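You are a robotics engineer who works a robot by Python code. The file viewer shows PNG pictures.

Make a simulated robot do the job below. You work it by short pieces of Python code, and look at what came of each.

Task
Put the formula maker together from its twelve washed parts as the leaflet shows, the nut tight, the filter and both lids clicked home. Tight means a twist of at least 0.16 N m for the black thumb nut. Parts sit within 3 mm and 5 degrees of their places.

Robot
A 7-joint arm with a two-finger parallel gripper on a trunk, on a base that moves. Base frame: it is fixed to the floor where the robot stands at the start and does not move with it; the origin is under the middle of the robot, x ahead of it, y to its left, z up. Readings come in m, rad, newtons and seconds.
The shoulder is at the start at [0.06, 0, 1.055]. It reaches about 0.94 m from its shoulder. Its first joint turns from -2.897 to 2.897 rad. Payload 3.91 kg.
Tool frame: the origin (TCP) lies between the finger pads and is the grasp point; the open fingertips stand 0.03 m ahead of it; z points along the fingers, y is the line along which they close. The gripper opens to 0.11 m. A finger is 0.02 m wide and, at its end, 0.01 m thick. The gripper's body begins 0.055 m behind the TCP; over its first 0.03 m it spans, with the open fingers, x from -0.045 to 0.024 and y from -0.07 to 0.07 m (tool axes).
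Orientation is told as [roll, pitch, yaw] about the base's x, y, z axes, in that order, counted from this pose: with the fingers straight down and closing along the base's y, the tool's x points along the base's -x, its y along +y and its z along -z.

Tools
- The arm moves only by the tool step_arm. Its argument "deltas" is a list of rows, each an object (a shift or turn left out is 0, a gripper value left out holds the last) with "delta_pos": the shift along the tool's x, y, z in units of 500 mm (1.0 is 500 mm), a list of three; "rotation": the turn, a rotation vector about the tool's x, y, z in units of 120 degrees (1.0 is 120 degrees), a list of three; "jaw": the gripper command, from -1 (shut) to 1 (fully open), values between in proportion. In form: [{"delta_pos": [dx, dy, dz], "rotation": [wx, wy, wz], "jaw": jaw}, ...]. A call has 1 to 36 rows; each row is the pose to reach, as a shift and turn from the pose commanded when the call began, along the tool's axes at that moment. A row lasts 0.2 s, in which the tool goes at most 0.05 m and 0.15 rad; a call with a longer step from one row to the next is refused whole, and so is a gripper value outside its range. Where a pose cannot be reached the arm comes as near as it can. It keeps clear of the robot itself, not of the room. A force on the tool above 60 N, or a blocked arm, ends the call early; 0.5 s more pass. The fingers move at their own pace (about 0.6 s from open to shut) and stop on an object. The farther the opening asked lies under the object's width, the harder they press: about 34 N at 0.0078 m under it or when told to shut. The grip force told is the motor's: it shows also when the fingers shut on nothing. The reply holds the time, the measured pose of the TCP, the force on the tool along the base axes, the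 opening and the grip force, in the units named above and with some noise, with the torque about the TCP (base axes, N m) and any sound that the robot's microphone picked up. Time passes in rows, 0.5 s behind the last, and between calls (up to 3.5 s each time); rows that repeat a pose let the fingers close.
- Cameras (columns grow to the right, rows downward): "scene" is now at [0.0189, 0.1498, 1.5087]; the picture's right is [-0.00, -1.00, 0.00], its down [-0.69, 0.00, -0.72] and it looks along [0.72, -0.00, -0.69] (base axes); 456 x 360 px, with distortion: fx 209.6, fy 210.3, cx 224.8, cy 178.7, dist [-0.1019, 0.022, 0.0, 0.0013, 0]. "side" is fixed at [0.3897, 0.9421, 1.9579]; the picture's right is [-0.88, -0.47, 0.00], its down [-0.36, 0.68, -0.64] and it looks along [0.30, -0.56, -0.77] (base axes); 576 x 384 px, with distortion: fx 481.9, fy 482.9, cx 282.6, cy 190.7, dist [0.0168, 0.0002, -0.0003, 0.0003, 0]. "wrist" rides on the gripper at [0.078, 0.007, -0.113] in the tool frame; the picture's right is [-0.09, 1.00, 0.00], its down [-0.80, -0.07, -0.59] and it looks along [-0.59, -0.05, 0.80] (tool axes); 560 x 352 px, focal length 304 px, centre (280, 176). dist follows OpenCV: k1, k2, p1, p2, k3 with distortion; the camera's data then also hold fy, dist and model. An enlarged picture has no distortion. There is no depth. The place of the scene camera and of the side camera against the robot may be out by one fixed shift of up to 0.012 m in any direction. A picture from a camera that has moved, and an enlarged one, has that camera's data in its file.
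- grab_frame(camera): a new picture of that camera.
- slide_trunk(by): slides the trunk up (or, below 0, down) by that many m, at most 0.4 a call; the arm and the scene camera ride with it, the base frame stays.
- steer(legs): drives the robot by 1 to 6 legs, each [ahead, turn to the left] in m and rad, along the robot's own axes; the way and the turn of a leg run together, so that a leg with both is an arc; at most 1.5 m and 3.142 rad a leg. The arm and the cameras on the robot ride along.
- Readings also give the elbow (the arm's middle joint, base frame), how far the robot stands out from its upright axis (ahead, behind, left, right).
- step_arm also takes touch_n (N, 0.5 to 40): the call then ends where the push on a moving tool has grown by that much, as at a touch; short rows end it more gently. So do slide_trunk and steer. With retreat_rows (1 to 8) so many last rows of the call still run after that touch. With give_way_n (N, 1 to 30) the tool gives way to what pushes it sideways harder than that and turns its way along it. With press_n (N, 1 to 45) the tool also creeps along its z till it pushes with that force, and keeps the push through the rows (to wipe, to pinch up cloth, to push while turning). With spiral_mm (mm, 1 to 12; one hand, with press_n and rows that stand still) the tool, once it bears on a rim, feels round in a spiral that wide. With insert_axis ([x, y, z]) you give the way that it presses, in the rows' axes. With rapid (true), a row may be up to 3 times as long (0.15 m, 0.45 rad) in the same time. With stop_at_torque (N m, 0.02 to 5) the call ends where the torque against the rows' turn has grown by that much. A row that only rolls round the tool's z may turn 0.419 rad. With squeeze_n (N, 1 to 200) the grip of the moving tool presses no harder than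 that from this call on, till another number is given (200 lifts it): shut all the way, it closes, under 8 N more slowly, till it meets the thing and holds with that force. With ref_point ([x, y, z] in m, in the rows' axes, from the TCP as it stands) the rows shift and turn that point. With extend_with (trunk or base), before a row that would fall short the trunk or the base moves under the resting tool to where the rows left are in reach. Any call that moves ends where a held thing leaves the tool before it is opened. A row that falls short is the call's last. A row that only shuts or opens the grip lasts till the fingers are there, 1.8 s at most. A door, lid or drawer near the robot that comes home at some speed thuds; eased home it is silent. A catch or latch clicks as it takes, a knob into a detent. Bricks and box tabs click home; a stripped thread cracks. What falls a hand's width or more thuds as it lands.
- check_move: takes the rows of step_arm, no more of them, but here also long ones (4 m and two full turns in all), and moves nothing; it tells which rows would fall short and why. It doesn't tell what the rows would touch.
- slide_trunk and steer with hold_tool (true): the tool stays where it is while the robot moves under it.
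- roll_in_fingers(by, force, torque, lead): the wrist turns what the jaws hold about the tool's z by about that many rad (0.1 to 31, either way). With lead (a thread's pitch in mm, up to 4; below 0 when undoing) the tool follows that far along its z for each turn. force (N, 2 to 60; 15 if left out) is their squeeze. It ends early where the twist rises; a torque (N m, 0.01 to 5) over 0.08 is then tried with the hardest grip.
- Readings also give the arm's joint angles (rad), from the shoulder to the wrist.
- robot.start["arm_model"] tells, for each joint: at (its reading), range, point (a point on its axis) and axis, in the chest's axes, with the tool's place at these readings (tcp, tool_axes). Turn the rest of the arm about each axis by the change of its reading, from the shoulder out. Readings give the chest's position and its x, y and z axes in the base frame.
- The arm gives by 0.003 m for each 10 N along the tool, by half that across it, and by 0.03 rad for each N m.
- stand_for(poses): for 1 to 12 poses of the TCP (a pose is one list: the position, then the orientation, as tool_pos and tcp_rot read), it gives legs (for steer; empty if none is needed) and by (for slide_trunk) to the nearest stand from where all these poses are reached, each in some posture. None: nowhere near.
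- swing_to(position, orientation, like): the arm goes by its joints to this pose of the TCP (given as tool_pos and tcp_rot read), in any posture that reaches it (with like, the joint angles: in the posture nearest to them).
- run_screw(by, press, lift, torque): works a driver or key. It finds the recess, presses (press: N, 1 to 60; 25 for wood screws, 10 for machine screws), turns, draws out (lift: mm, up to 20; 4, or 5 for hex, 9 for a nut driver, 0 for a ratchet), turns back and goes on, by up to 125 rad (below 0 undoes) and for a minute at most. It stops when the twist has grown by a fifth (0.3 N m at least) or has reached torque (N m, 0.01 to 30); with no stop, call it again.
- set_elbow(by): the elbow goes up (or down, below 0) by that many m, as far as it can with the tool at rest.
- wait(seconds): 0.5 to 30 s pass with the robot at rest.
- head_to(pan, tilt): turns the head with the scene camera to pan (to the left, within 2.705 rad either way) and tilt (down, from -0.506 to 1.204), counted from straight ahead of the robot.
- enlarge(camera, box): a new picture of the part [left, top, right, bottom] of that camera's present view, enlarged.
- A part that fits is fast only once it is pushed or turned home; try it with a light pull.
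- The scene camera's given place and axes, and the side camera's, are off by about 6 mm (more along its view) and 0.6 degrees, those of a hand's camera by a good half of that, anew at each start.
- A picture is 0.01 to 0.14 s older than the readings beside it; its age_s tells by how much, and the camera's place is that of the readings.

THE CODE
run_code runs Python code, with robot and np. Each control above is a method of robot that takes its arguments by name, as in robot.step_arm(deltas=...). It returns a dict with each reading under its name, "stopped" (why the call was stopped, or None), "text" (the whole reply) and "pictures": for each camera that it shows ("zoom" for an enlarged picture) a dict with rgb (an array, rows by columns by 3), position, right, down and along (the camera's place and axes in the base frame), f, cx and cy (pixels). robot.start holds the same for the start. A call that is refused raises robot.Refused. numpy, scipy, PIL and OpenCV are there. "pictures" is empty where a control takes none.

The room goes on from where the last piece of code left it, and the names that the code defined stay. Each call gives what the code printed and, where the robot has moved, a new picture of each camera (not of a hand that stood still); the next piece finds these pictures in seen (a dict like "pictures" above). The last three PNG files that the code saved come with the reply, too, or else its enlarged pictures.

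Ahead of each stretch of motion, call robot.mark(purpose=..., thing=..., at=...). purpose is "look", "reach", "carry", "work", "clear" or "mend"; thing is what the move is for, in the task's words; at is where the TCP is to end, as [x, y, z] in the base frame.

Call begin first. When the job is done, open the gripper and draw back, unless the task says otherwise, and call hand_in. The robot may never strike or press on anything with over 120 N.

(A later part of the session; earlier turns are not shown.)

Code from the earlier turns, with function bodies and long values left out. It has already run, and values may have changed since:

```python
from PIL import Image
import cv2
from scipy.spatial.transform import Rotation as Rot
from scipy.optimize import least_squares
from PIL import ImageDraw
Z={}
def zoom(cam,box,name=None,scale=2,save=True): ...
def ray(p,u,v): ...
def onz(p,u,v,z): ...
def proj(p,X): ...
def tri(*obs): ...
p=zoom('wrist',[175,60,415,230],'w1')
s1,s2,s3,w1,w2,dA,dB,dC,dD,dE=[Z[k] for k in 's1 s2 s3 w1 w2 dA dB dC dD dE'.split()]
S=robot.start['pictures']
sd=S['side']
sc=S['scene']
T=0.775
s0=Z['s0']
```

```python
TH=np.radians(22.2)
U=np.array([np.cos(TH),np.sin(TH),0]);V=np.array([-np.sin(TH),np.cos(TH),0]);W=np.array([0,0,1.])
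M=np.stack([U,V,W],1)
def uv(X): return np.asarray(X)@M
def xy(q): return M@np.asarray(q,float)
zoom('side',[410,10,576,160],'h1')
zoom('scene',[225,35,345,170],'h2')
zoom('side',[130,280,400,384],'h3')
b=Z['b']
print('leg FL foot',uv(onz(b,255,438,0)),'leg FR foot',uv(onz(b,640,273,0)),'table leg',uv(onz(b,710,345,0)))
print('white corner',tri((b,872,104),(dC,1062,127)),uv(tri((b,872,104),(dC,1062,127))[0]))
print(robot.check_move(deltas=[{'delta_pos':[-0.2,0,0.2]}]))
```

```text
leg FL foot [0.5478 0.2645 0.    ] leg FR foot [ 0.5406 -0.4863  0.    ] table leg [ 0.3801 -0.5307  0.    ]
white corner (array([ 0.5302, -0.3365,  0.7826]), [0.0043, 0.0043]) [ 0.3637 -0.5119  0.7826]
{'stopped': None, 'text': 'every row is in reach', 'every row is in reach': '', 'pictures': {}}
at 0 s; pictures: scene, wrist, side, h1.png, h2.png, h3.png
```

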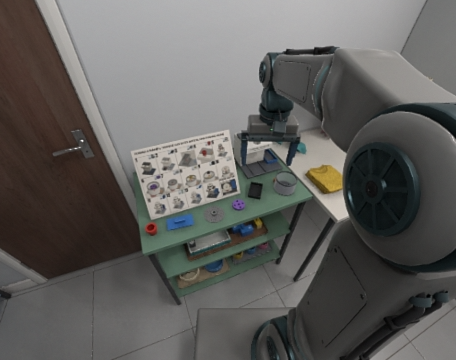

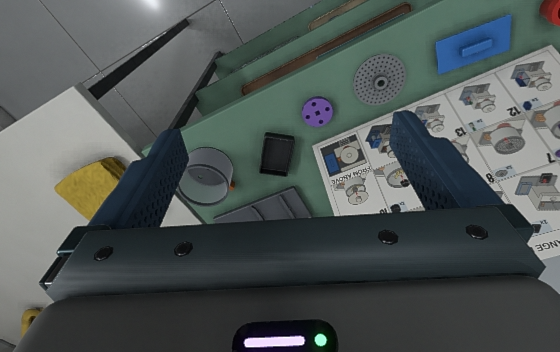

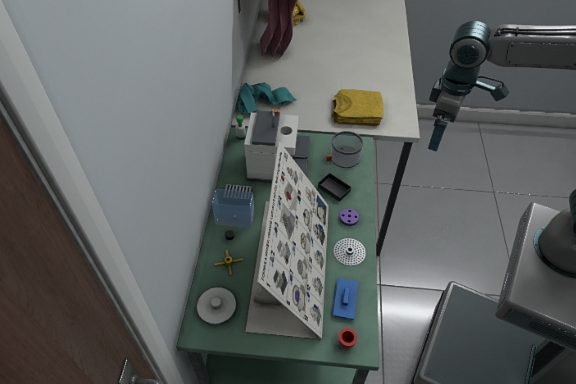

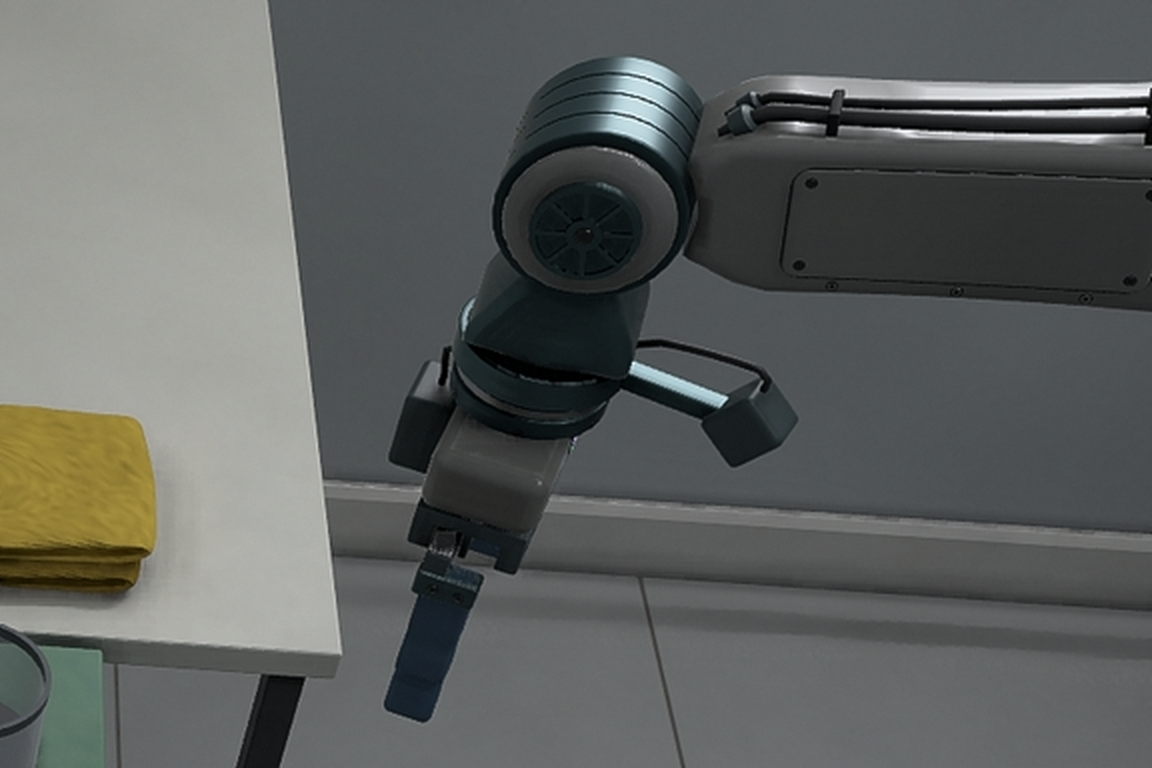

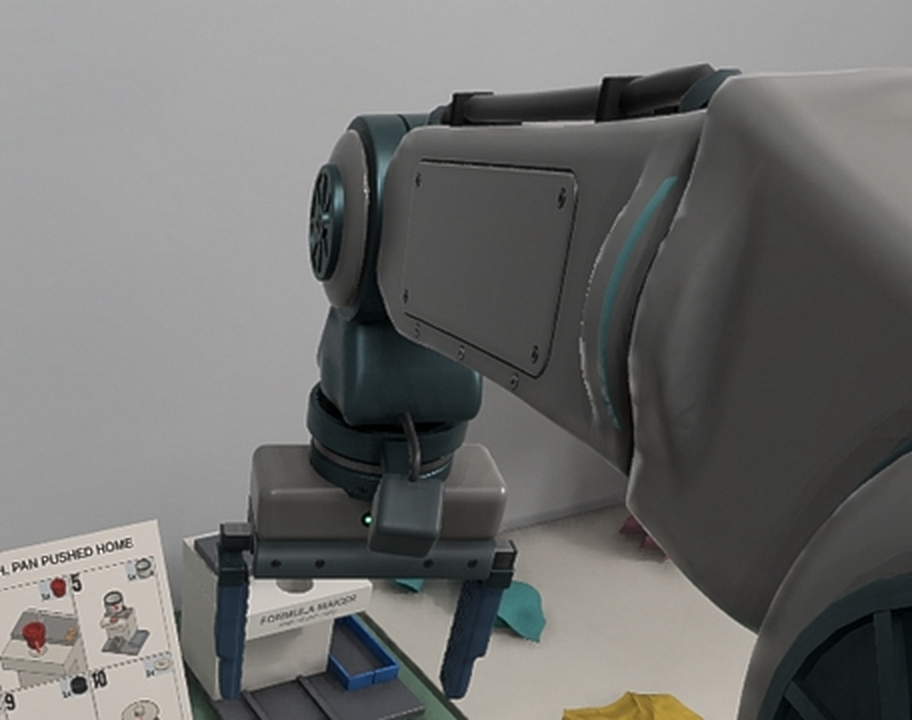

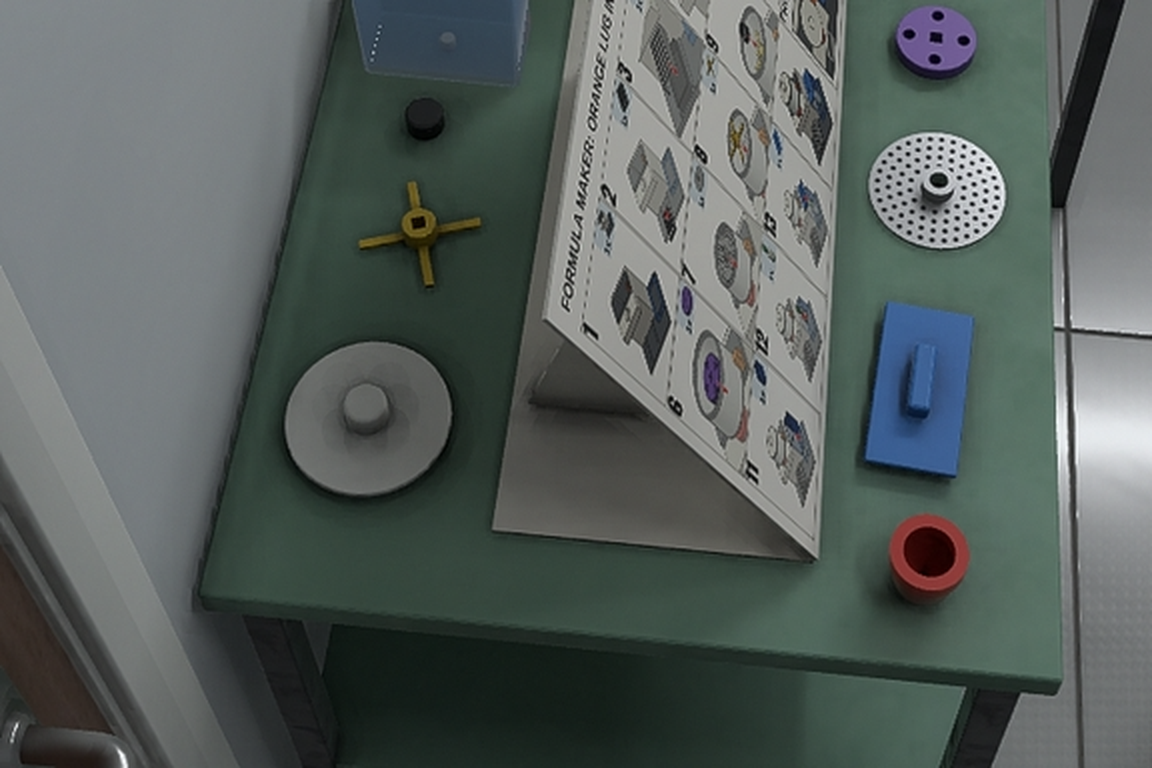

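```python
h1=Z['h1'];h2=Z['h2']
def onplane(p,u,v,P0,n):
    o,d=ray(p,u,v);return o+d*((np.asarray(P0)-o)@n)/(d@n)
tcp=np.array([0.4502,0.0334,1.1923])
def rel(X): return (X-tcp)*np.array([-1,1,-1])
Y=np.array([0,1.,0]);X_=np.array([1.,0,0])
print('fingertip',[rel(onplane(h1,*q,tcp+0.065*Y,Y)) for q in [(385,708),(430,722)]])
print('body side',[rel(onplane(h1,*q,tcp+0.06*Y,Y)) for q in [(408,543),(517,573),(428,470),(550,490)]])
print('box',[rel(onplane(h1,*q,tcp+0.02*Y,Y)) for q in [(388,458),(425,470),(408,398)]])
print('cam',[rel(onplane(h1,*q,tcp+0.02*Y,Y)) for q in [(701,424),(735,466),(798,425),(770,385)]])
print('wrist',[rel(onplane(h1,*q,tcp+0.035*Y,Y)) for q in [(494,215),(690,215),(590,295),(585,235)]])
print('forearm',[rel(onplane(h1,*q,tcp+0.025*Y,Y)) for q in [(765,289),(1150,311),(1150,145)]])
print('body width',[rel(onplane(h2,*q,tcp-0.022*X_,X_)) for q in [(246,578),(490,578),(252,460),(507,490)]])
zoom('scene',[60,200,180,300],'a')
```

```text
fingertip [array([-0.0084,  0.065 ,  0.028 ]), array([0.0119, 0.065 , 0.0272])]
body side [array([-0.0211,  0.06  , -0.0603]), array([ 0.0246,  0.06  , -0.0629]), array([-0.0223,  0.06  , -0.0995]), array([ 0.0255,  0.06  , -0.108 ])]
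box [array([-0.0437,  0.02  , -0.0678]), array([-0.0274,  0.02  , -0.0676]), array([-0.0429,  0.02  , -0.1004])]
cam [array([ 0.0694,  0.02  , -0.1294]), array([ 0.0876,  0.02  , -0.115 ]), array([ 0.1029,  0.02  , -0.1416]), array([ 0.0874,  0.02  , -0.1553])]
wrist [array([-0.03  ,  0.035 , -0.2036]), array([ 0.0374,  0.035 , -0.2254]), array([ 0.0134,  0.035 , -0.1817]), array([ 0.0043,  0.035 , -0.2059])]
forearm [array([ 0.0719,  0.025 , -0.198 ]), array([ 0.1933,  0.025 , -0.2302]), array([ 0.1675,  0.025 , -0.2887])]
body width [array([ 0.022 ,  0.0641, -0.0456]), array([ 0.022 , -0.0501, -0.0454]), array([ 0.022 ,  0.0659, -0.1052]), array([ 0.022 , -0.0468, -0.0909])]
at 0 s; pictures: a.png
```

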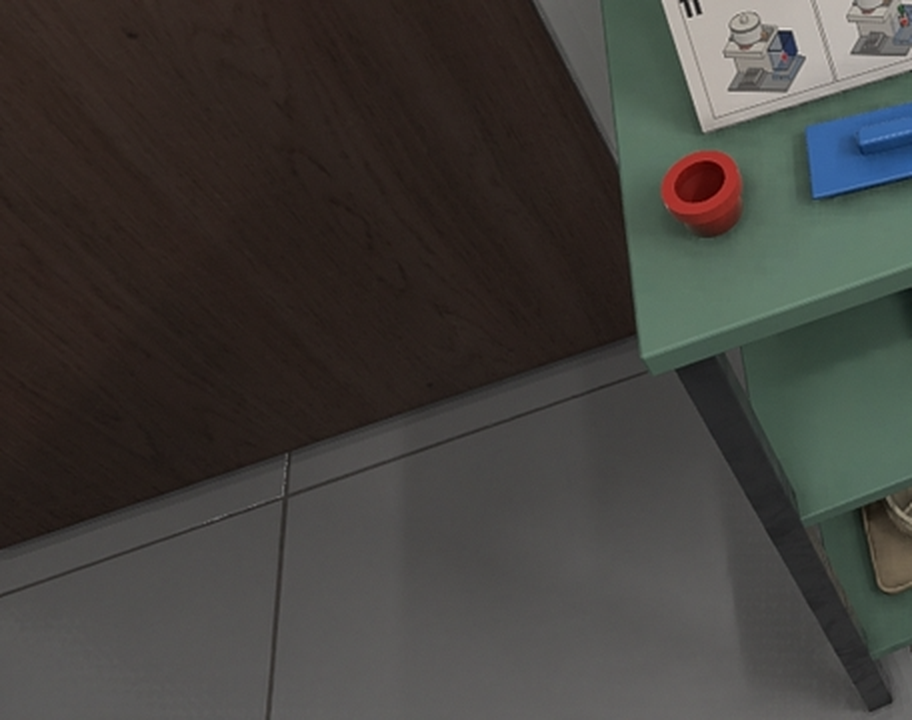

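```python
a=Z['a']
print([uv(onz(a,*q,0.005)) for q in [(0,548),(290,452),(637,335)]])
print('leg',uv(onz(a,882,708,0)))
AM=robot.start['arm_model']
def fk(q,chest_p=np.zeros(3),chest_R=np.eye(3)):
    R=np.eye(3);t=np.zeros(3);pts=[]
    for i in range(7):
        p=np.array(AM['point'][i]);ax=np.array(AM['axis'][i]);ax/=np.linalg.norm(ax)
        pts.append(R@p+t)
        Ri=Rot.from_rotvec(ax*(q[i]-AM['at'][i])).as_matrix()
        t=t+R@(p-Ri@p);R=R@Ri
    pts.append(R@np.array(AM['tcp'])+t)
    Rt=R@np.array(AM['tool_axes']).T
    return (np.array(pts)@chest_R.T+chest_p),chest_R@Rt
print(fk(robot.start['joint angles'],np.array(robot.start['chest position'])))
def planar(shoulder,wrist):
    d=np.asarray(wrist)-np.asarray(shoulder);h=np.hypot(d[0],d[1]);D=np.linalg.norm(d)
    if D>0.733: return None
    a=np.arccos((0.352**2+D*D-0.382**2)/(2*0.352*D));s=np.arctan2(-d[2],h)+a+np.radians(6)
    e=np.array([-d[0]/h*np.cos(s),-d[1]/h*np.cos(s),np.sin(s)])
    lp=np.array([0.822-wrist[0],1.036-wrist[2]]);e2=e[[0,2]]/np.linalg.norm(e[[0,2]])
    return round(D,3),round(np.degrees(s),1),round(-(e2[0]*lp[1]-e2[1]*lp[0])*-1,3)
for v0 in [0.0,-0.05,-0.1,-0.15,-0.22]:
    print(v0,{n:planar((0.305,v0,1.165),w) for n,w in dict(lid=(0.948,0.168,1.022),stir=(0.938,0.035,1.016),nut=(0.949,-0.053,1.014),grate=(0.93,-0.206,1.025),shaft=(0.852,-0.352,1.2),filt=(0.982,-0.471,1.07),seat=(0.875,-0.46,1.1)).items()})
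```

```text
[array([1.0421, 1.0843, 0.005 ]), array([1.0373, 0.8084, 0.005 ]), array([1.0336, 0.4385, 0.005 ])]
leg [0.545 0.26  0.   ]
(array([[ 0.0591, -0.0001,  0.8952],
       [ 0.0591, -0.0001,  1.0552],
       [ 0.0602,  0.0001,  1.1692],
       [ 0.1004,  0.0039,  1.4348],
       [ 0.2175,  0.014 ,  1.4479],
       [ 0.4492,  0.0339,  1.3974],
       [ 0.4492,  0.034 ,  1.3274],
       [ 0.4493,  0.034 ,  1.1924]]), array([[-1.    , -0.0015,  0.0007],
       [-0.0015,  1.    ,  0.0008],
       [-0.0007,  0.0008, -1.    ]]))
0.0 {'lid': (np.float64(0.68), np.float64(41.3), np.float64(0.074)), 'stir': (np.float64(0.651), np.float64(47.9), np.float64(0.073)), 'nut': (np.float64(0.664), np.float64(45.6), np.float64(0.075)), 'grate': (np.float64(0.673), np.float64(42.6), np.float64(0.067)), 'shaft': (np.float64(0.651), np.float64(31.6), np.float64(0.15)), 'filt': None, 'seat': None}
-0.05 {'lid': (np.float64(0.694), np.float64(37.8), np.float64(0.069)), 'stir': (np.float64(0.656), np.float64(47.0), np.float64(0.072)), 'nut': (np.float64(0.661), np.float64(46.0), np.float64(0.076)), 'grate': (np.float64(0.659), np.float64(45.5), np.float64(0.071)), 'shaft': (np.float64(0.626), np.float64(35.8), np.float64(0.146)), 'filt': None, 'seat': (np.float64(0.705), np.float64(28.1), np.float64(0.083))}
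-0.1 {'lid': (np.float64(0.711), np.float64(32.5), np.float64(0.06)), 'stir': (np.float64(0.664), np.float64(45.3), np.float64(0.069)), 'nut': (np.float64(0.663), np.float64(45.7), np.float64(0.076)), 'grate': (np.float64(0.649), np.float64(47.5), np.float64(0.073)), 'shaft': (np.float64(0.603), np.float64(39.1), np.float64(0.142)), 'filt': None, 'seat': (np.float64(0.677), np.float64(35.2), np.float64(0.083))}
-0.15 {'lid': (np.float64(0.731), np.float64(22.2), np.float64(0.04)), 'stir': (np.float64(0.676), np.float64(42.7), np.float64(0.066)), 'nut': (np.float64(0.669), np.float64(44.5), np.float64(0.074)), 'grate': (np.float64(0.643), np.float64(48.7), np.float64(0.074)), 'shaft': (np.float64(0.584), np.float64(41.6), np.float64(0.14)), 'filt': None, 'seat': (np.float64(0.652), np.float64(40.3), np.float64(0.083))}
-0.22 {'lid': None, 'stir': (np.float64(0.699), np.float64(37.0), np.float64(0.058)), 'nut': (np.float64(0.682), np.float64(41.4), np.float64(0.069)), 'grate': (np.float64(0.641), np.float64(49.2), np.float64(0.075)), 'shaft': (np.float64(0.564), np.float64(44.3), np.float64(0.137)), 'filt': (np.float64(0.728), np.float64(21.0), np.float64(0.092)), 'seat': (np.float64(0.622), np.float64(45.6), np.float64(0.082))}
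at 0 s; pictures: none, as the robot has not moved
```

```python
robot.mark(purpose='reach',thing='drip pan',at=[0.66,0.25,1.19])
r=robot.steer(legs=[[0.258,float(TH)]])
print(r['text'])
print(uv([*r['robot x, y, heading'][:2],0]),np.degrees(r['robot x, y, heading'][2]))
```

```text
t: 2.1
tool_pos: [0.6504, 0.2493, 1.1913]
tcp_rot: [-0.001, 0.0, 0.387]
ft_force: [0.0, -0.8, 0.1]
ft_torque: [-0.03, 0.01, 0.01]
opening: 0.11
grasp_force: 0.0
joint angles: [-0.215, 0.01, -0.129, 1.775, 0.002, 1.356, 0.084]
elbow: [0.3393, 0.0894, 1.4344]
trunk travel left (down, up): [-0.5, 0.11]
robot x, y, heading: [0.2476, 0.0522, 0.383]
stands out: [0.495, 0.25, 0.258, 0.258]
chest position: [0.2457, 0.0476, 1.0547]
chest axes: [[0.9262, 0.3771, -0.0003], [-0.3771, 0.9262, -0.0002], [0.0002, 0.0003, 1.0]]
head pan, tilt: [-0.003, 0.761]
[ 0.249  -0.0452  0.    ] 21.94428355351053
at 2 s; pictures: scene, wrist, side
```

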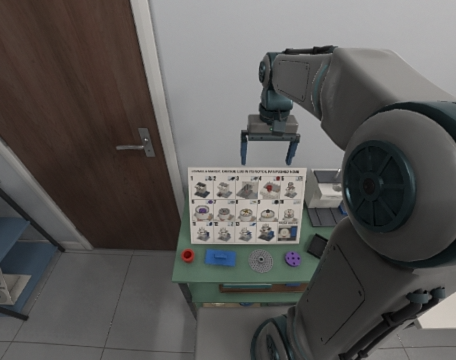

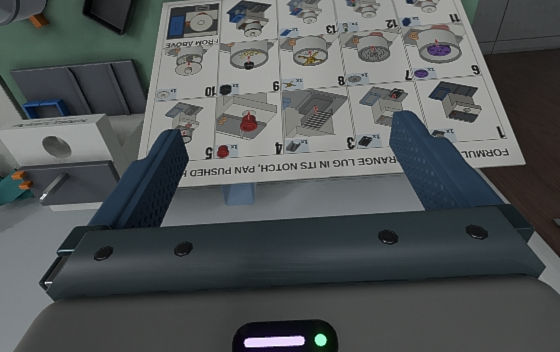

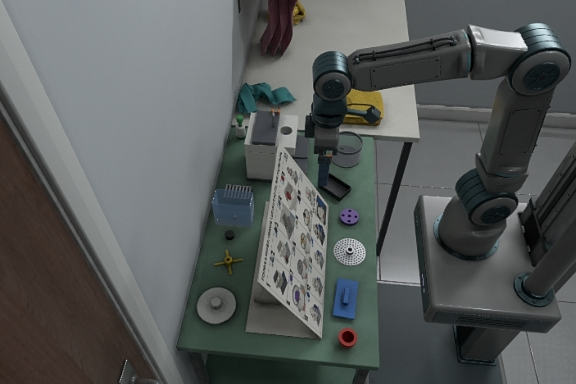

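```python
def show(name,rot=0):
    im=Image.fromarray(Z[name]['rgb'])
    if rot: im=im.rotate(rot)
    im.save(name+'.png')
zoom('wrist',[210,80,360,175],'l1',save=False);show('l1',180)
zoom('wrist',[225,25,395,90],'l2',save=False);show('l2',180)
zoom('wrist',[0,50,170,215],'w3')
```

```text
at 2 s; pictures: l1.png, l2.png, w3.png
```

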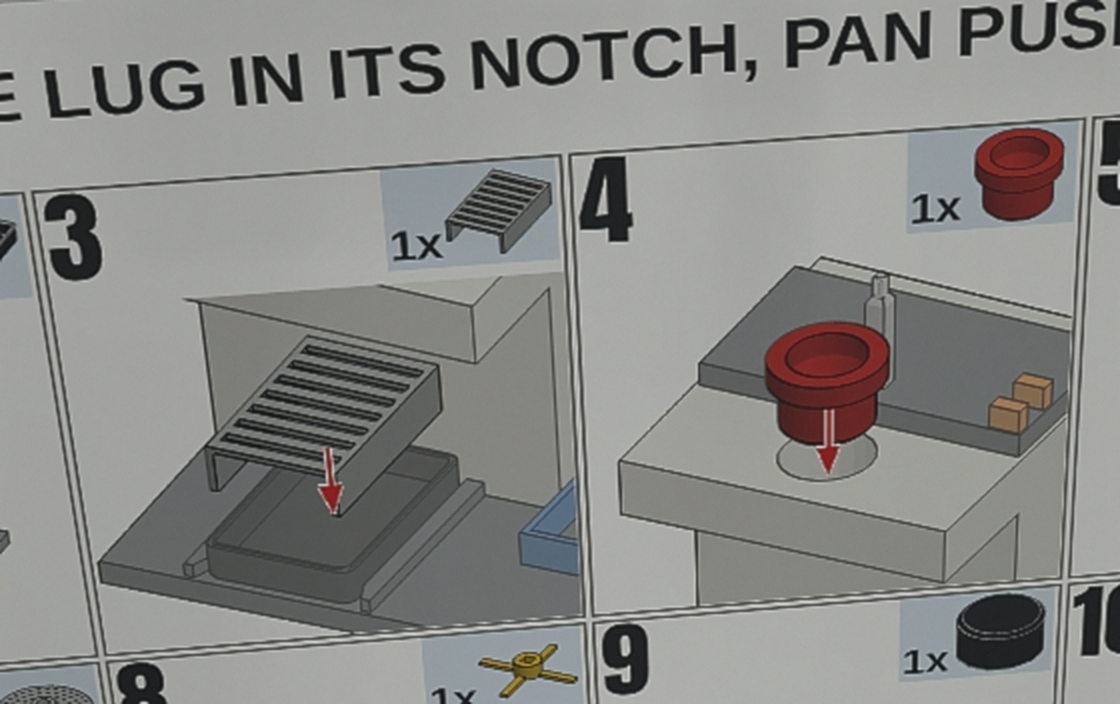

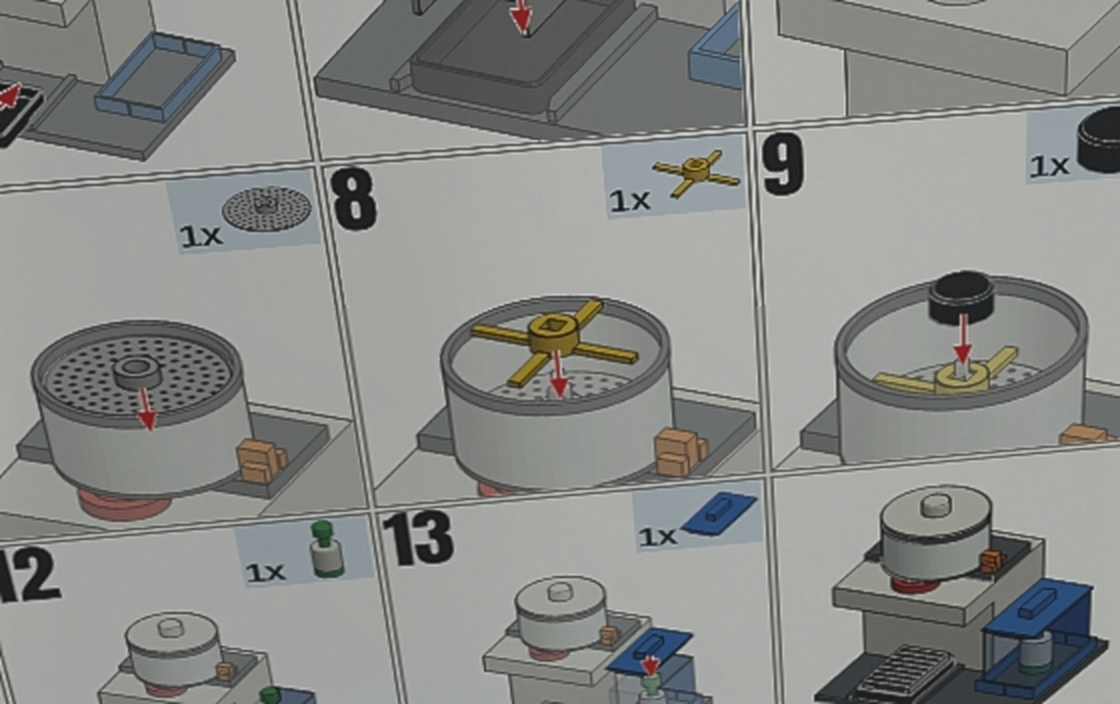

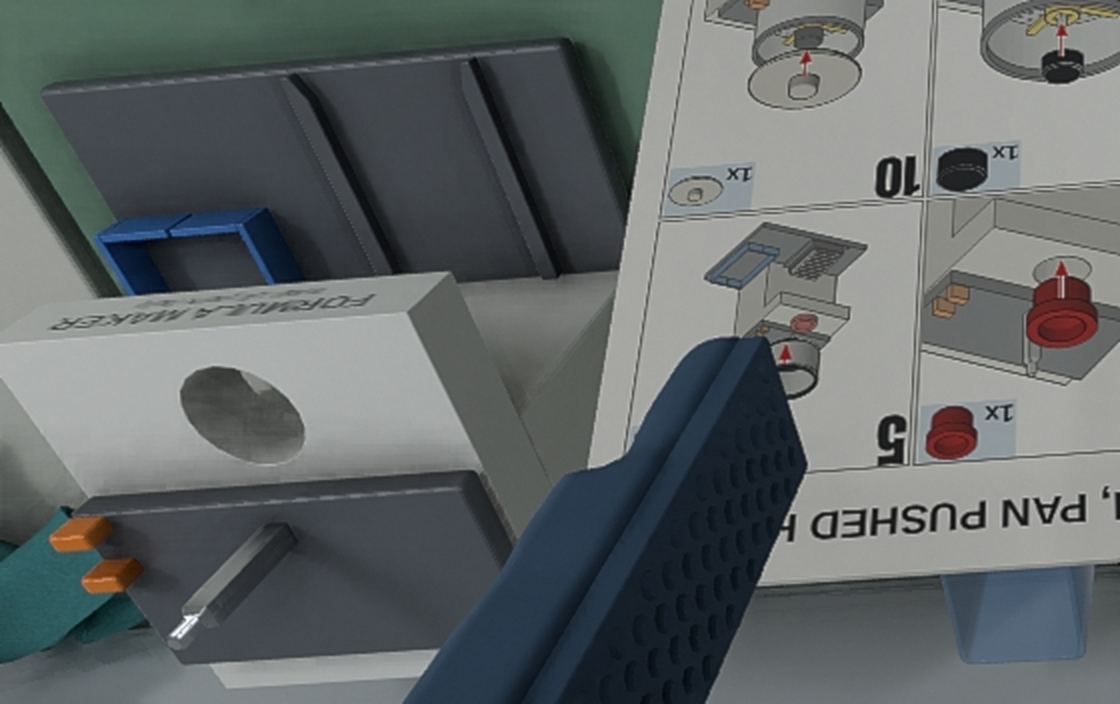

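```python
zoom('scene',[240,210,305,248],'l3')
zoom('scene',[295,160,365,235],'s4')
zoom('wrist',[0,0,170,125],'w4')
```

```text
at 2 s; pictures: l3.png, s4.png, w4.png
```

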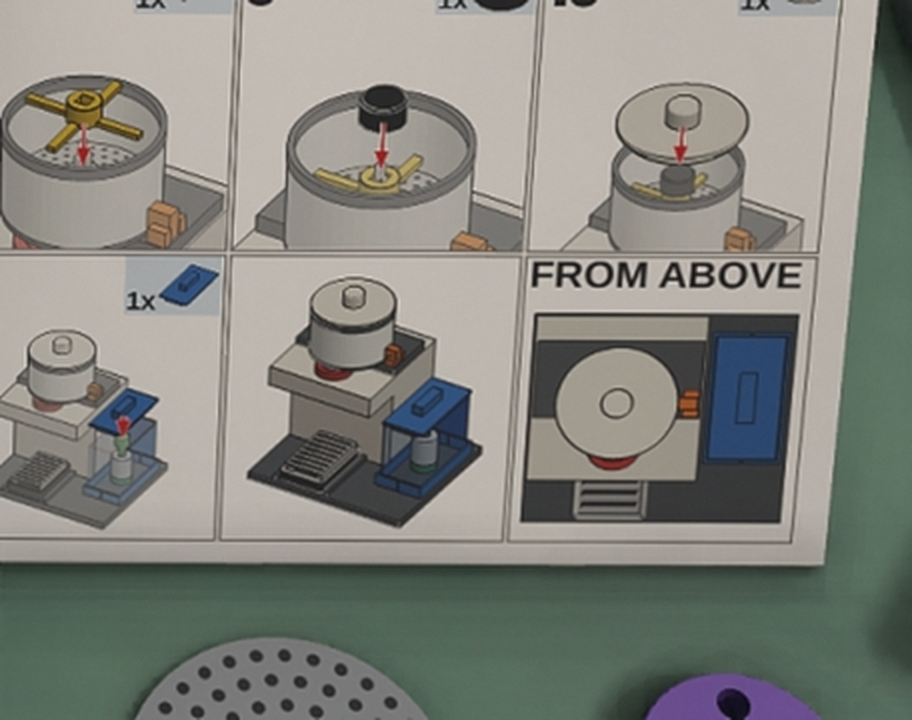

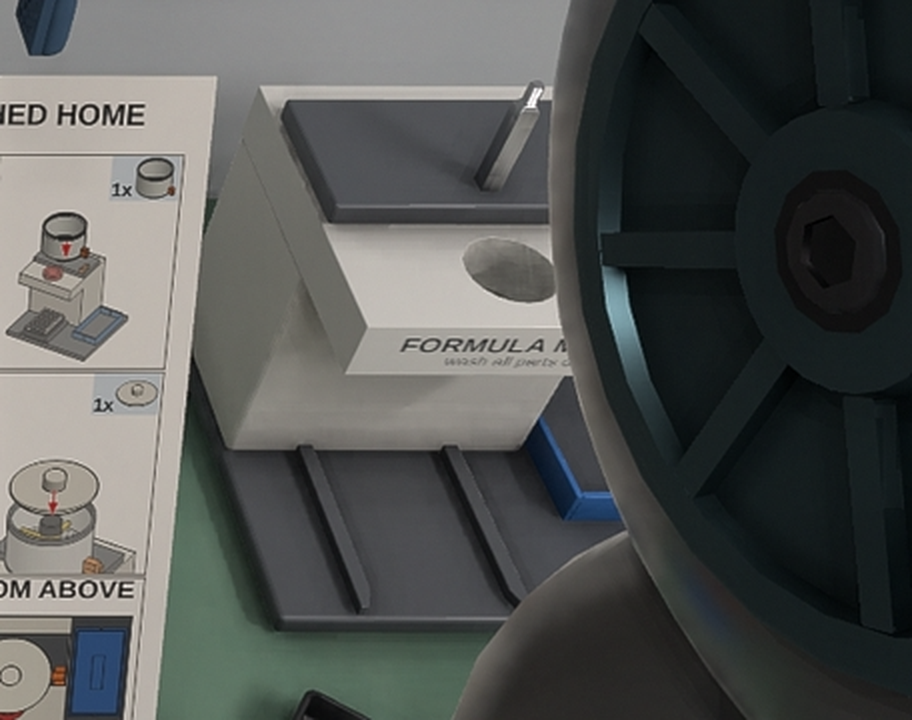

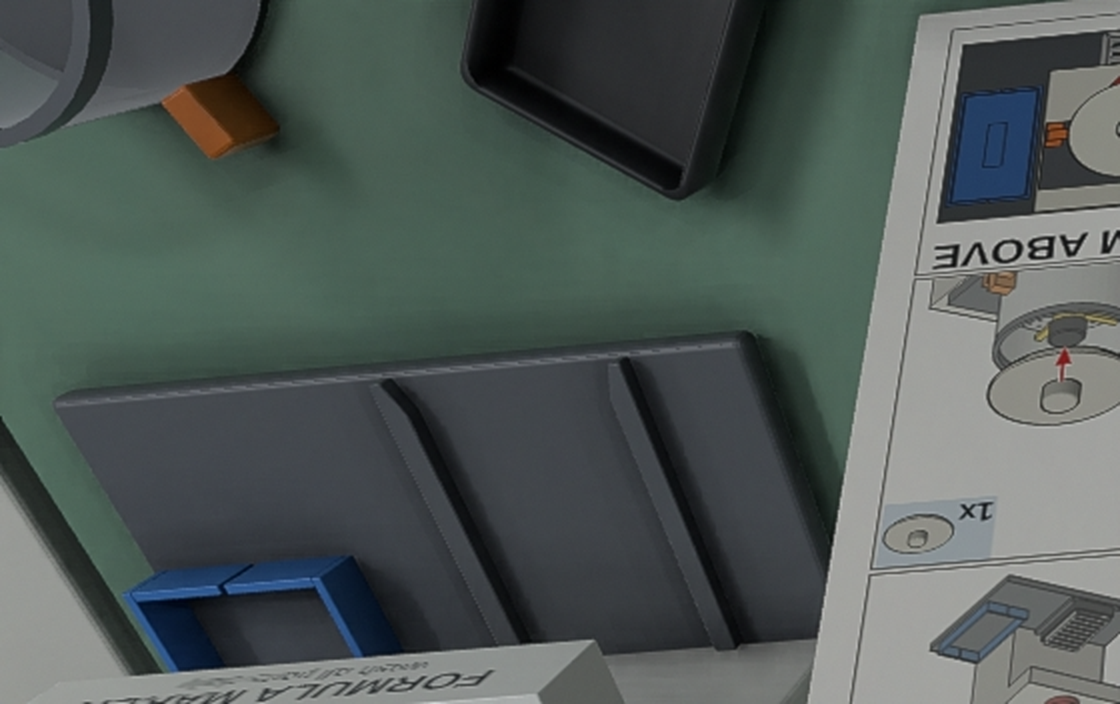

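```python
CAL={'scene':np.zeros(6),'side':np.zeros(6),'wrist':np.zeros(6)}
VIEW={}
def vid(p): return (p['cam'],)+tuple(np.round(p['position'],4))
def cor(p,cal=None,view=None):
    cal=CAL if cal is None else cal; view=VIEW if view is None else view
    if isinstance(p,str): p=Z[p]
    if p.get('cor'): return p
    d=cal[p['cam']]+view.get(vid(p),0)
    R=np.stack([p['right'],p['down'],p['along']],1)
    u_,_,vt=np.linalg.svd(R);R=u_@vt
    R2=R@Rot.from_rotvec(d[3:]).as_matrix()
    q=dict(p);q['position']=p['position']+R@d[:3];q['right'],q['down'],q['along']=R2.T;q['cor']=True
    return q
OBS={}
def ob(name,**k):
    OBS.setdefault(name,{}).update(k)
ob('wheelc',s1=(237,422),w1=(652,219),dC=(572,669))
ob('wh1',s1=(221,391),w1=(667,256),dC=(527,664),l3=(733,703))
ob('wh2',s1=(276,411),w1=(613,236),dC=(574,635))
ob('wh3',s1=(197,433),w1=(694,203),dC=(569,706))
ob('wh4',s1=(253,454),w1=(638,182),dC=(617,675))
ob('sievehub',s2=(803,300),w1=(917,95),dE=(575,117),w2=(281,155))
ob('lfBR',s1=(253,312),w1=(632,356),dC=(425,597),w4=(919,16),l3=(826,563))
ob('lfBL',s2=(174,378),dE=(408,641))
ob('lfTR',s0=(387,21),dA=(569,350),s4=(217,76))
ob('lfTL',s0=(35,94),dE=(26,308),dD=(808,316))
ob('funnel',s2=(168,455),dE=(563,631))
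ob('bowlhole',s1=(732,227),w1=(169,484),dC=(521,204))
ob('hFLT',w3=(408,312),s4=(367,328),dA=(700,408),w4=(537,696))
ob('hFLB',w3=(450,272),s4=(346,374),dA=(700,468),w4=(594,641))
ob('hBLT',s4=(261,87),s3=(62,109),dA=(272,377))
ob('hBRT',w3=(226,687),dA=(329,107))
ob('hFRT',s3=(514,216),dA=(734,134))
ob('hole',w3=(242,415),s4=(510,270),dA=(628,260),s3=(329,215))
ob('tip',w3=(175,640),s4=(537,86),dA=(516,103))
ob('colFL',s4=(229,449),s3=(135,493))
ob('seatFL',w4=(319,579),s3=(460,443),s4=(578,501))
ob('seatFR',w4=(125,595),s3=(578,412))
ob('tlid1',s2=(331,375),dE=(474,503));ob('tlid2',s2=(582,316),dE=(504,285),w2=(552,113));ob('tlid3',s2=(605,418),dE=(626,304));ob('tlid4',s2=(342,481),dE=(600,525))
PT={}
def ba(verbose=True,extra=None):
    names=[n for n in OBS if len({vid(Z[k]) for k in OBS[n]})>=2]
    views=sorted({vid(Z[k]) for n in names for k in OBS[n] if Z[k]['cam']!='side'})
    x0=np.concatenate([CAL['scene'],CAL['side'],CAL['wrist']]+[VIEW.get(v,np.zeros(6)) for v in views]+[tri(*[(cor(k),*q) for k,q in OBS[n].items()])[0] for n in names])
    ims=sorted({k for n in names for k in OBS[n]})
    def unpack(x):
        cal={'scene':x[:6],'side':x[6:12],'wrist':x[12:18]}
        vw={v:x[18+6*i:24+6*i] for i,v in enumerate(views)}
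        P=x[18+6*len(views):].reshape(-1,3);return cal,vw,P
    def res(x,det=False):
        cal,vw,P=unpack(x);C={k:cor(k,cal,vw) for k in ims};r=[];dd=[]
        for n,X in zip(names,P):
            for k,q in OBS[n].items():
                e=(proj(C[k],X)-q)/1.5;r.append(e);dd.append((n,k,np.round(e*1.5,1)))
        if det: return dd
        r+= [cal['scene']/np.r_[[.006]*3,[.007]*3],cal['side']/np.r_[[.007]*3,[.007]*3],cal['wrist']/np.r_[[.0025]*3,[.004]*3]]
        r+= [vw[v]/np.r_[[.0005]*3,[.001]*3] for v in views]
        if extra: r+=extra(cal,vw,dict(zip(names,P)))
        return np.concatenate(r)
    s=least_squares(res,x0,loss='soft_l1',f_scale=2,x_scale=1e-3)
    cal,vw,P=unpack(s.x);CAL.update(cal);VIEW.update(vw);PT.update(dict(zip(names,P)))
    cov=np.linalg.inv(s.jac.T@s.jac);sg=np.sqrt(np.diag(cov))
    if verbose:
        for k in CAL: print(k,CAL[k])
        print('wrist sigma',sg[12:18])
        print('large',[d for d in res(s.x,True) if np.abs(d[2]).max()>3.5])
    return names,sg[18+6*len(views):].reshape(-1,3)
names,sg=ba()
for n,s_ in zip(names,sg): print(n,uv(PT[n]),s_)
```

```text
scene [ 0.0025 -0.0045 -0.0129 -0.0018 -0.0029 -0.0024]
side [-0.0043  0.0016  0.01   -0.0002  0.0035  0.0018]
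wrist [ 0.0003 -0.0004  0.0005 -0.0016 -0.0024 -0.0034]
wrist sigma [0.0023 0.0022 0.0023 0.0029 0.0031 0.0028]
large []
wheelc [ 0.6024 -0.1538  0.7866] [0.0031 0.0029 0.0037]
wh1 [ 0.6219 -0.1546  0.7868] [0.0031 0.0029 0.0038]
wh2 [ 0.6018 -0.1727  0.7864] [0.0031 0.0029 0.0038]
wh3 [ 0.6036 -0.1344  0.7865] [0.003  0.0028 0.0037]
wh4 [ 0.5833 -0.1525  0.7867] [0.003  0.0029 0.0037]
sievehub [ 0.6007 -0.0339  0.7878] [0.0028 0.0025 0.0037]
lfBR [ 0.6656 -0.1918  0.7814] [0.0033 0.003  0.0037]
lfBL [0.6686 0.2298 0.7805] [0.0027 0.0022 0.0041]
lfTR [ 0.8166 -0.1919  1.0419] [0.0036 0.0029 0.003 ]
lfTL [0.8213 0.2287 1.0392] [0.003  0.0024 0.0035]
funnel [0.6064 0.2328 0.8119] [0.0025 0.0021 0.0039]
bowlhole [ 0.6283 -0.438   0.779 ] [0.004  0.0041 0.0041]
hFLT [ 0.78   -0.2704  0.9399] [0.0037 0.0032 0.0033]
hFLB [ 0.7796 -0.2703  0.9111] [0.0037 0.0032 0.0034]
hBLT [ 0.9277 -0.2716  0.9399] [0.0042 0.0032 0.0033]
hBRT [ 0.9271 -0.4112  0.9397] [0.0047 0.0039 0.0036]
hFRT [ 0.7787 -0.4096  0.9413] [0.0041 0.0037 0.0034]
hole [ 0.8109 -0.3408  0.9401] [0.004  0.0034 0.0033]
tip [ 0.8497 -0.3412  1.0084] [0.0041 0.0034 0.0031]
colFL [ 0.8324 -0.2701  0.7941] [0.0071 0.0034 0.0066]
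seatFL [ 0.7958 -0.4168  0.8049] [0.0045 0.0039 0.004 ]
seatFR [ 0.7955 -0.4794  0.8055] [0.0047 0.0042 0.004 ]
tlid1 [0.6426 0.1664 0.7835] [0.0027 0.0022 0.004 ]
tlid2 [0.6321 0.0583 0.7842] [0.0027 0.0023 0.0038]
tlid3 [0.5764 0.0634 0.785 ] [0.0026 0.0023 0.0039]
tlid4 [0.588  0.172  0.7844] [0.0025 0.0022 0.004 ]
at 2 s; pictures: none, as the robot has not moved
```

```python
from scipy.ndimage import map_coordinates, gaussian_filter
from scipy.interpolate import PchipInterpolator
def seg(a,b,n=12,t0=0.1,t1=0.9):
    a=np.asarray(a,float);b=np.asarray(b,float);return a+(b-a)*np.linspace(t0,t1,n)[:,None]
def circ(c,r,a0=0,a1=360,n=48):
    t=np.radians(np.linspace(a0,a1,n));return np.asarray(c)+r*np.stack([np.cos(t),np.sin(t),0*t],1)
def place(P,c,yaw=0):
    return np.asarray(P)@Rot.from_euler('z',yaw,degrees=True).as_matrix().T+np.asarray(c)
def rect(a,b,z=0): return np.array([[a,b,z],[-a,b,z],[-a,-b,z],[a,-b,z],[a,b,z]])
def pw(k,P): return proj(cor(k),np.asarray(P)@M.T)
def oz(k,u,v,z): return uv(onz(cor(k),u,v,z))
def tr(**k):
    X,e=tri(*[(cor(n),*q) for n,q in k.items()]);return uv(X),e
def over(k,curves,out=None,crop=None,s=1):
    im=Image.fromarray(Z[k]['rgb'])
    off=np.zeros(2)
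    if crop: im=im.crop(crop);off=np.array(crop[:2])
    if s!=1: im=im.resize((im.width*s,im.height*s),Image.BICUBIC)
    d=ImageDraw.Draw(im)
    for i,c in enumerate(curves):
        q=(pw(k,c)-off+0.5)*s-0.5;col=['red','yellow','cyan','lime','magenta'][i%5]
        if len(q)==1: d.ellipse([q[0,0]-2,q[0,1]-2,q[0,0]+2,q[0,1]+2],outline=col)
        else: d.line([tuple(x) for x in q],fill=col,width=1)
    im.save((out or k)+'.png')
R0=np.diag([-1.,1,-1])
def Rt(yaw=0,tilt=0,roll=0):
    return Rot.from_euler('xyz',[roll,-tilt,yaw],degrees=True).as_matrix()@R0
LAST=r
def pose(r=None):
    r=LAST if r is None else r
    return uv(r['tool_pos']),M.T@Rot.from_euler('xyz',r['tcp_rot']).as_matrix()@R0
def ang(R):
    e=Rot.from_matrix(R@R0).as_euler('xyz',degrees=True);return np.array([e[2],-e[1],e[0]])
def rep(r):
    global LAST;LAST=r
    p,R=pose(r)
    print('t',r['t'],'uv',p,'yaw/tilt/roll',np.round(ang(R),2),'F',np.round(uv(r['ft_force']),1),'T',np.round(uv(r['ft_torque']),2),'open',r['opening'],r['grasp_force'])
    print('  q',r['joint angles'],'elb',uv(r['elbow']),'trunk',r['trunk travel left (down, up)'],'STOP:' if r['stopped'] else '',r['stopped'] or '')
    known=('t:','tool_pos','tcp_rot','ft_force:','ft_torque','opening','grasp_force','joint angles','elbow:','trunk travel','robot x','stands out','chest ','head pan')
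    for l in r['text'].split('\n'):
        if not l.startswith(known): print('  >',l)
    return r
JAW=1.0
def jw(w): return float(np.clip(w/0.055-1,-1,1))
def path(wps,start=None,v=0.042,w=0.135,ease=True):
    # wps: list of (pos,R or None,opening or None); smooth curve through them
    p0,Rs=pose() if start is None else start
    P=[np.asarray(p0,float)];RR=[Rs];J=[JAW]
    for x in wps:
        P.append(np.asarray(x[0],float));RR.append(x[1] if len(x)>1 and x[1] is not None else RR[-1]);J.append(jw(x[2]) if len(x)>2 and x[2] is not None else J[-1])
    rv=[np.zeros(3)]
    for R in RR[1:]:
        a=Rot.from_matrix(R@Rs.T).as_rotvec();n=np.linalg.norm(a)
        if n>1e-6:
            b=a*(1-2*np.pi/n)
            if np.linalg.norm(b-rv[-1])<np.linalg.norm(a-rv[-1]): a=b
        rv.append(a)
    Y=np.c_[P,rv,J];d=np.diff(Y,axis=0)
    s=np.r_[0,np.cumsum(np.maximum(np.maximum(np.linalg.norm(d[:,:3],axis=1)/v,np.linalg.norm(d[:,3:6],axis=1)/w),0.05))]
    D=PchipInterpolator(s,Y)(np.linspace(0,s[-1],800)) if len(s)>2 else Y[0]+np.linspace(0,1,800)[:,None]*d[0]
    dd=np.diff(D,axis=0);c=np.r_[0,np.cumsum(np.maximum(np.linalg.norm(dd[:,:3],axis=1)/v,np.linalg.norm(dd[:,3:6],axis=1)/w)+1e-9)]
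    L=c[-1];n=max(1,int(np.ceil(L)))
    while True:
        wt=np.array([min(1,(i+1)/2,(n-i)/3) if ease else 1 for i in range(n)])
        if wt.sum()>=L: break
        n+=1
    out=[]
    for x in np.cumsum(wt)/wt.sum()*L:
        y=np.array([np.interp(x,c,D[:,i]) for i in range(7)])
        out.append((y[:3],Rot.from_rotvec(y[3:6]).as_matrix()@Rs,float(y[6])))
    return out
def torows(ps,start=None):
    p0,Rs=pose() if start is None else start
    return [{'delta_pos':(Rs.T@(p-p0)/0.5).tolist(),'rotation':(Rot.from_matrix(Rs.T@R).as_rotvec()/np.radians(120)).tolist(),'jaw':float(np.clip(j,-1,1))} for p,R,j in ps]
def run(ps,start=None,**kw):
    global JAW,CMD
    r=robot.step_arm(deltas=torows(ps,start),**kw);JAW=ps[-1][2];CMD=(ps[-1][0],ps[-1][1]);return rep(r)
def go(wps,start=None,v=0.042,w=0.135,hold=0,ease=True,**kw):
    ps=path(wps,start,v,w,ease);ps+=[ps[-1]]*hold
    print('rows',len(ps));return run(ps,start,**kw)
def chk(wps,start=None):
    ps=path(wps,start);print(len(ps),robot.check_move(deltas=torows(ps[-36:],start))['text'])
def mark(purpose,thing,q): robot.mark(purpose=purpose,thing=thing,at=[round(float(x),4) for x in xy(q)])
rep(r)
g=robot.grab_frame(camera='wrist');print(g['text'],g['pictures']['wrist']['position'],seen['wrist']['position'])
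pc=np.array([0.652,-0.263,0.793]);py=-36.7
cur=[place(rect(0.044,0.029),pc,py),place(rect(0.044,0.029,-0.018),pc,py)]
over('w1',cur,crop=(380,260,600,510),s=3);over('dC',cur,crop=(330,350,610,590),s=3);over('s1',cur,crop=(300,180,510,400),s=3)
```

```text
t 2.1 uv [ 0.6964 -0.0149  1.1913] yaw/tilt/roll [-0.03 -0.   -0.06] F [-0.3 -0.7  0.1] T [-0.02  0.02  0.01] open 0.11 0.0
  q [-0.215, 0.01, -0.129, 1.775, 0.002, 1.356, 0.084] elb [ 0.3479 -0.0454  1.4344] trunk [-0.5, 0.11]  
taken [0.5758 0.2249 1.3057] [0.5758 0.2249 1.3057]
at 2 s; pictures: w1.png, dC.png, s1.png
```

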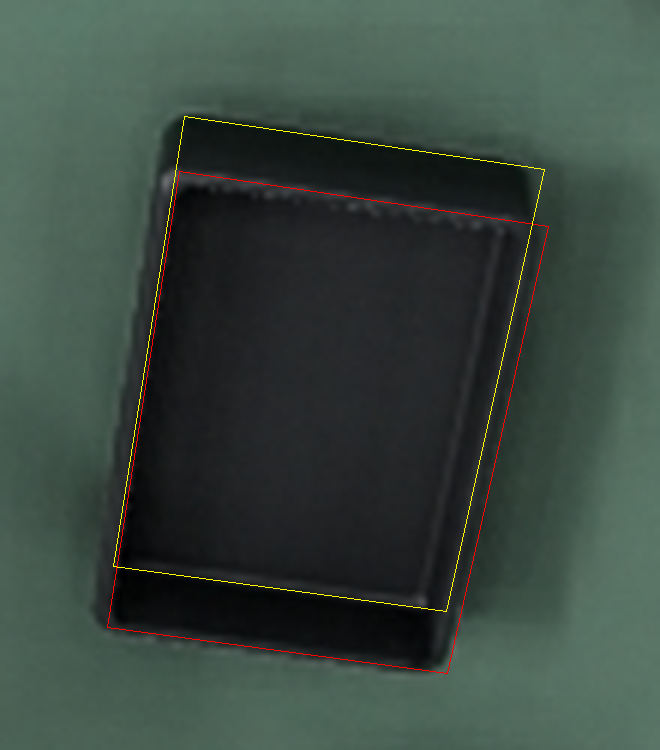

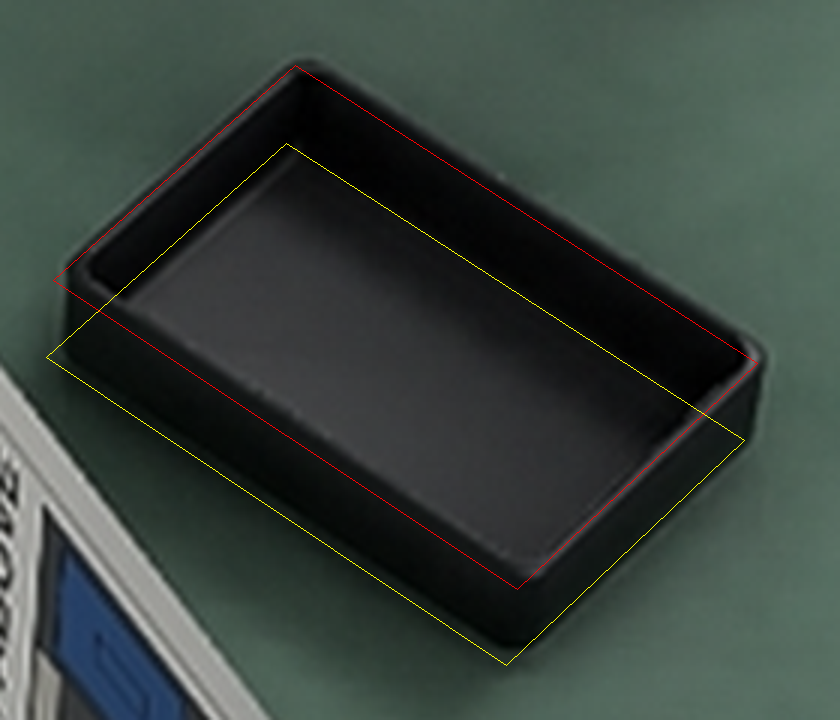

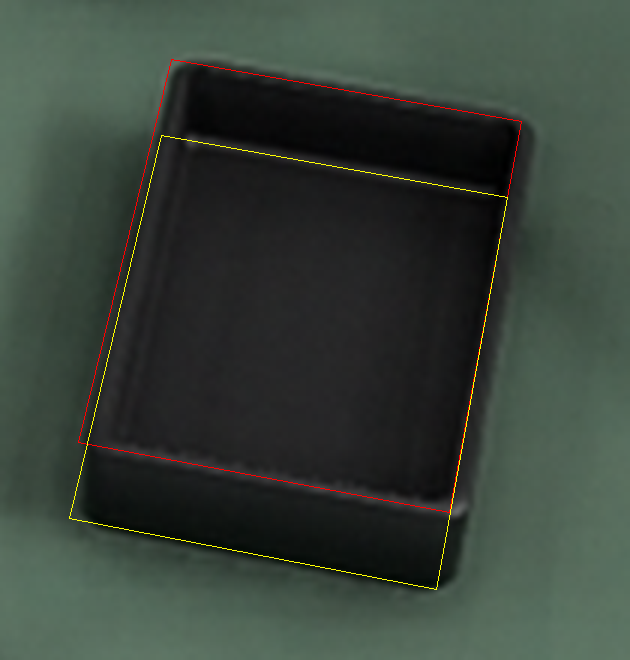

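```python
def edges(k,P,rng=6,pol=0,sig=1.2,minc=2.0):
    im=Z[k].get('sm%g'%sig)
    if im is None:
        im=gaussian_filter(Z[k]['rgb'].astype(np.float32),(sig,sig,0));Z[k]['sm%g'%sig]=im
    q=pw(k,P);t=np.gradient(q,axis=0);t/=np.linalg.norm(t,axis=1)[:,None]+1e-12;n=np.c_[-t[:,1],t[:,0]]
    s=np.arange(-rng-1,rng+1.01,0.25);E=[];ok=[]
    for a,b,tt in zip(q,n,t):
        pr=0
        for o in (-2,0,2):
            x=a+o*tt+s[:,None]*b
            pr=pr+np.stack([map_coordinates(im[...,c],[x[:,1],x[:,0]],order=1,mode='nearest') for c in range(3)],1)/3
        g=(pr[8:]-pr[:-8])/2;ss=s[4:-4]
        m=np.linalg.norm(g,axis=1) if pol==0 else pol*g.sum(1)/1.7
        i=int(np.argmax(m));E.append(a+ss[i]*b)
        ok.append(m[i]>minc and 0<i<len(m)-1 and 3<a[0]<im.shape[1]-3 and 3<a[1]<im.shape[0]-3)
    return np.array(E),n,np.array(ok)
def efit(model,x0,sig0=None,rngs=(8,5,3,3),verbose=True,minc=2.0):
    # model(x)-> list of (image, points[, polarity])
    x0=np.array(x0,float);x=x0.copy();sig0=np.ones(len(x))*1e3 if sig0 is None else np.array(sig0,float)
    for rg in rngs:
        E=[edges(m[0],m[1],rg,m[2] if len(m)>2 else 0,minc=minc) for m in model(x)]
        def res(x):
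            return np.concatenate([((pw(m[0],m[1])-e)*n).sum(1)[ok] for m,(e,n,ok) in zip(model(x),E)]+[(x-x0)/sig0*3])
        s=least_squares(res,x,loss='cauchy',f_scale=1.0,x_scale=np.where(np.abs(x0)>3,1,1e-3));x=s.x
    if verbose:
        print('fit',x,'n',len(s.fun),'med',round(float(np.median(np.abs(s.fun))),2),[ (m[0],int(ok.sum()),round(float(np.median(((pw(m[0],m[1])-e)*n).sum(1)[ok])),1) if ok.any() else None) for m,(e,n,ok) in zip(model(x),E)])
    return x
def panm(x):
    c=[x[0],x[1],x[2]];t=place(rect(x[4],x[5]),c,x[3]);b=place(rect(x[4],x[5],-x[6]),c,x[3])
    # sides: 0 left(+),1 front,2 right,3 back
    S=lambda A,i:seg(A[i],A[i+1])
    return [('w1',S(t,0)),('w1',S(b,1)),('w1',S(t,2)),('w1',S(t,3)),('s1',S(t,0)),('s1',S(b,1)),('s1',S(t,2)),('s1',S(t,3)),('dC',S(b,0)),('dC',S(b,1)),('dC',S(t,2)),('dC',S(t,3)),('w4',S(t,3)),('w4',S(t,2))]
xp=efit(panm,[0.6507,-0.265,0.793,-36.7,0.045,0.03,0.018],rngs=(4,3,3))
print('rail top inner/outer',[tr(w4=a,s4=b) for a,b in [((717,650),(297,446)),((735,648),(308,446)),((610,365),(356,609)),((623,359),(368,609))]])
print([oz('w4',*q,0.793) for q in [(717,650),(735,648),(613,402),(632,400),(500,643),(518,642),(388,416),(406,414)]])
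print('plate top',[oz('w4',*q,0.786) for q in [(58,405),(745,343),(560,650),(700,645),(800,640)]],[oz('s4',*q,0.786) for q in [(277,617),(229,449),(400,449)]])
```

```text
fit [  0.6506  -0.2641   0.793  -36.6104   0.0451   0.03     0.0165] n 153 med 0.27 [('w1', 12, -0.1), ('w1', 12, 0.3), ('w1', 10, -1.7), ('w1', 12, 0.2), ('s1', 12, -0.2), ('s1', 12, -1.0), ('s1', 11, 0.3), ('s1', 12, -0.5), ('dC', 12, 0.2), ('dC', 12, 0.3), ('dC', 12, 0.0), ('dC', 3, -1.3), ('w4', 12, 0.2), ('w4', 2, 0.7)]
rail top inner/outer [(array([ 0.8307, -0.3027,  0.8002]), [0.0027, 0.0027]), (array([ 0.8359, -0.3077,  0.7908]), [0.0021, 0.0021]), (array([ 0.7428, -0.3022,  0.7956]), [0.0024, 0.0024]), (array([ 0.7429, -0.3041,  0.7931]), [0.0019, 0.0019])]
[array([ 0.8346, -0.3101,  0.793 ]), array([ 0.8344, -0.304 ,  0.793 ]), array([ 0.7544, -0.3101,  0.793 ]), array([ 0.7543, -0.3043,  0.793 ]), array([ 0.8262, -0.3794,  0.793 ]), array([ 0.8263, -0.3734,  0.793 ]), array([ 0.7526, -0.379 ,  0.793 ]), array([ 0.7525, -0.3733,  0.793 ])]
plate top [array([ 0.7426, -0.4818,  0.786 ]), array([ 0.7429, -0.2681,  0.786 ]), array([ 0.8331, -0.3659,  0.786 ]), array([ 0.8354, -0.3191,  0.786 ]), array([ 0.8365, -0.2857,  0.786 ])] [array([ 0.744, -0.268,  0.786]), array([ 0.8388, -0.2741,  0.786 ]), array([ 0.8388, -0.3567,  0.786 ])]
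at 2 s; pictures: none, as the robot has not moved
```

```python
def tip2tcp(tip,R): return np.asarray(tip)-0.03*R[:,2]
Rp=Rt(-36.6,25)
tip=place([[-0.028,0,0]],[0.6506,-0.2641,0.788],-36.6)[0]
gp=tip2tcp(tip,Rp);print(gp)
pre=gp+np.array([0,0,0.045])
wps=[([0.635,-0.17,1.08],Rt(-20,12),0.09),(pre+[0,0,0.05],Rt(-35,23),0.075),(pre,Rp,0.074)]
chk(wps)
mark('reach','drip pan',gp)
r=go(wps)
```

```text
[ 0.6179 -0.2398  0.8152]
12 every row is in reach
rows 12
t 5.1 uv [ 0.6201 -0.2416  0.8591] yaw/tilt/roll [-36.47  24.64  -0.23] F [-0.5  0.4 -0.2] T [0.   0.03 0.  ] open 0.0737 0.0
  q [0.644, 0.431, 0.131, 2.559, 0.356, -0.291, -0.264] elb [ 0.4641 -0.1595  1.3826] trunk [-0.5, 0.11]  
  > joints allow a turn about the tool's z of: [0.0, 0.0]
at 5 s; pictures: scene, wrist, side
```

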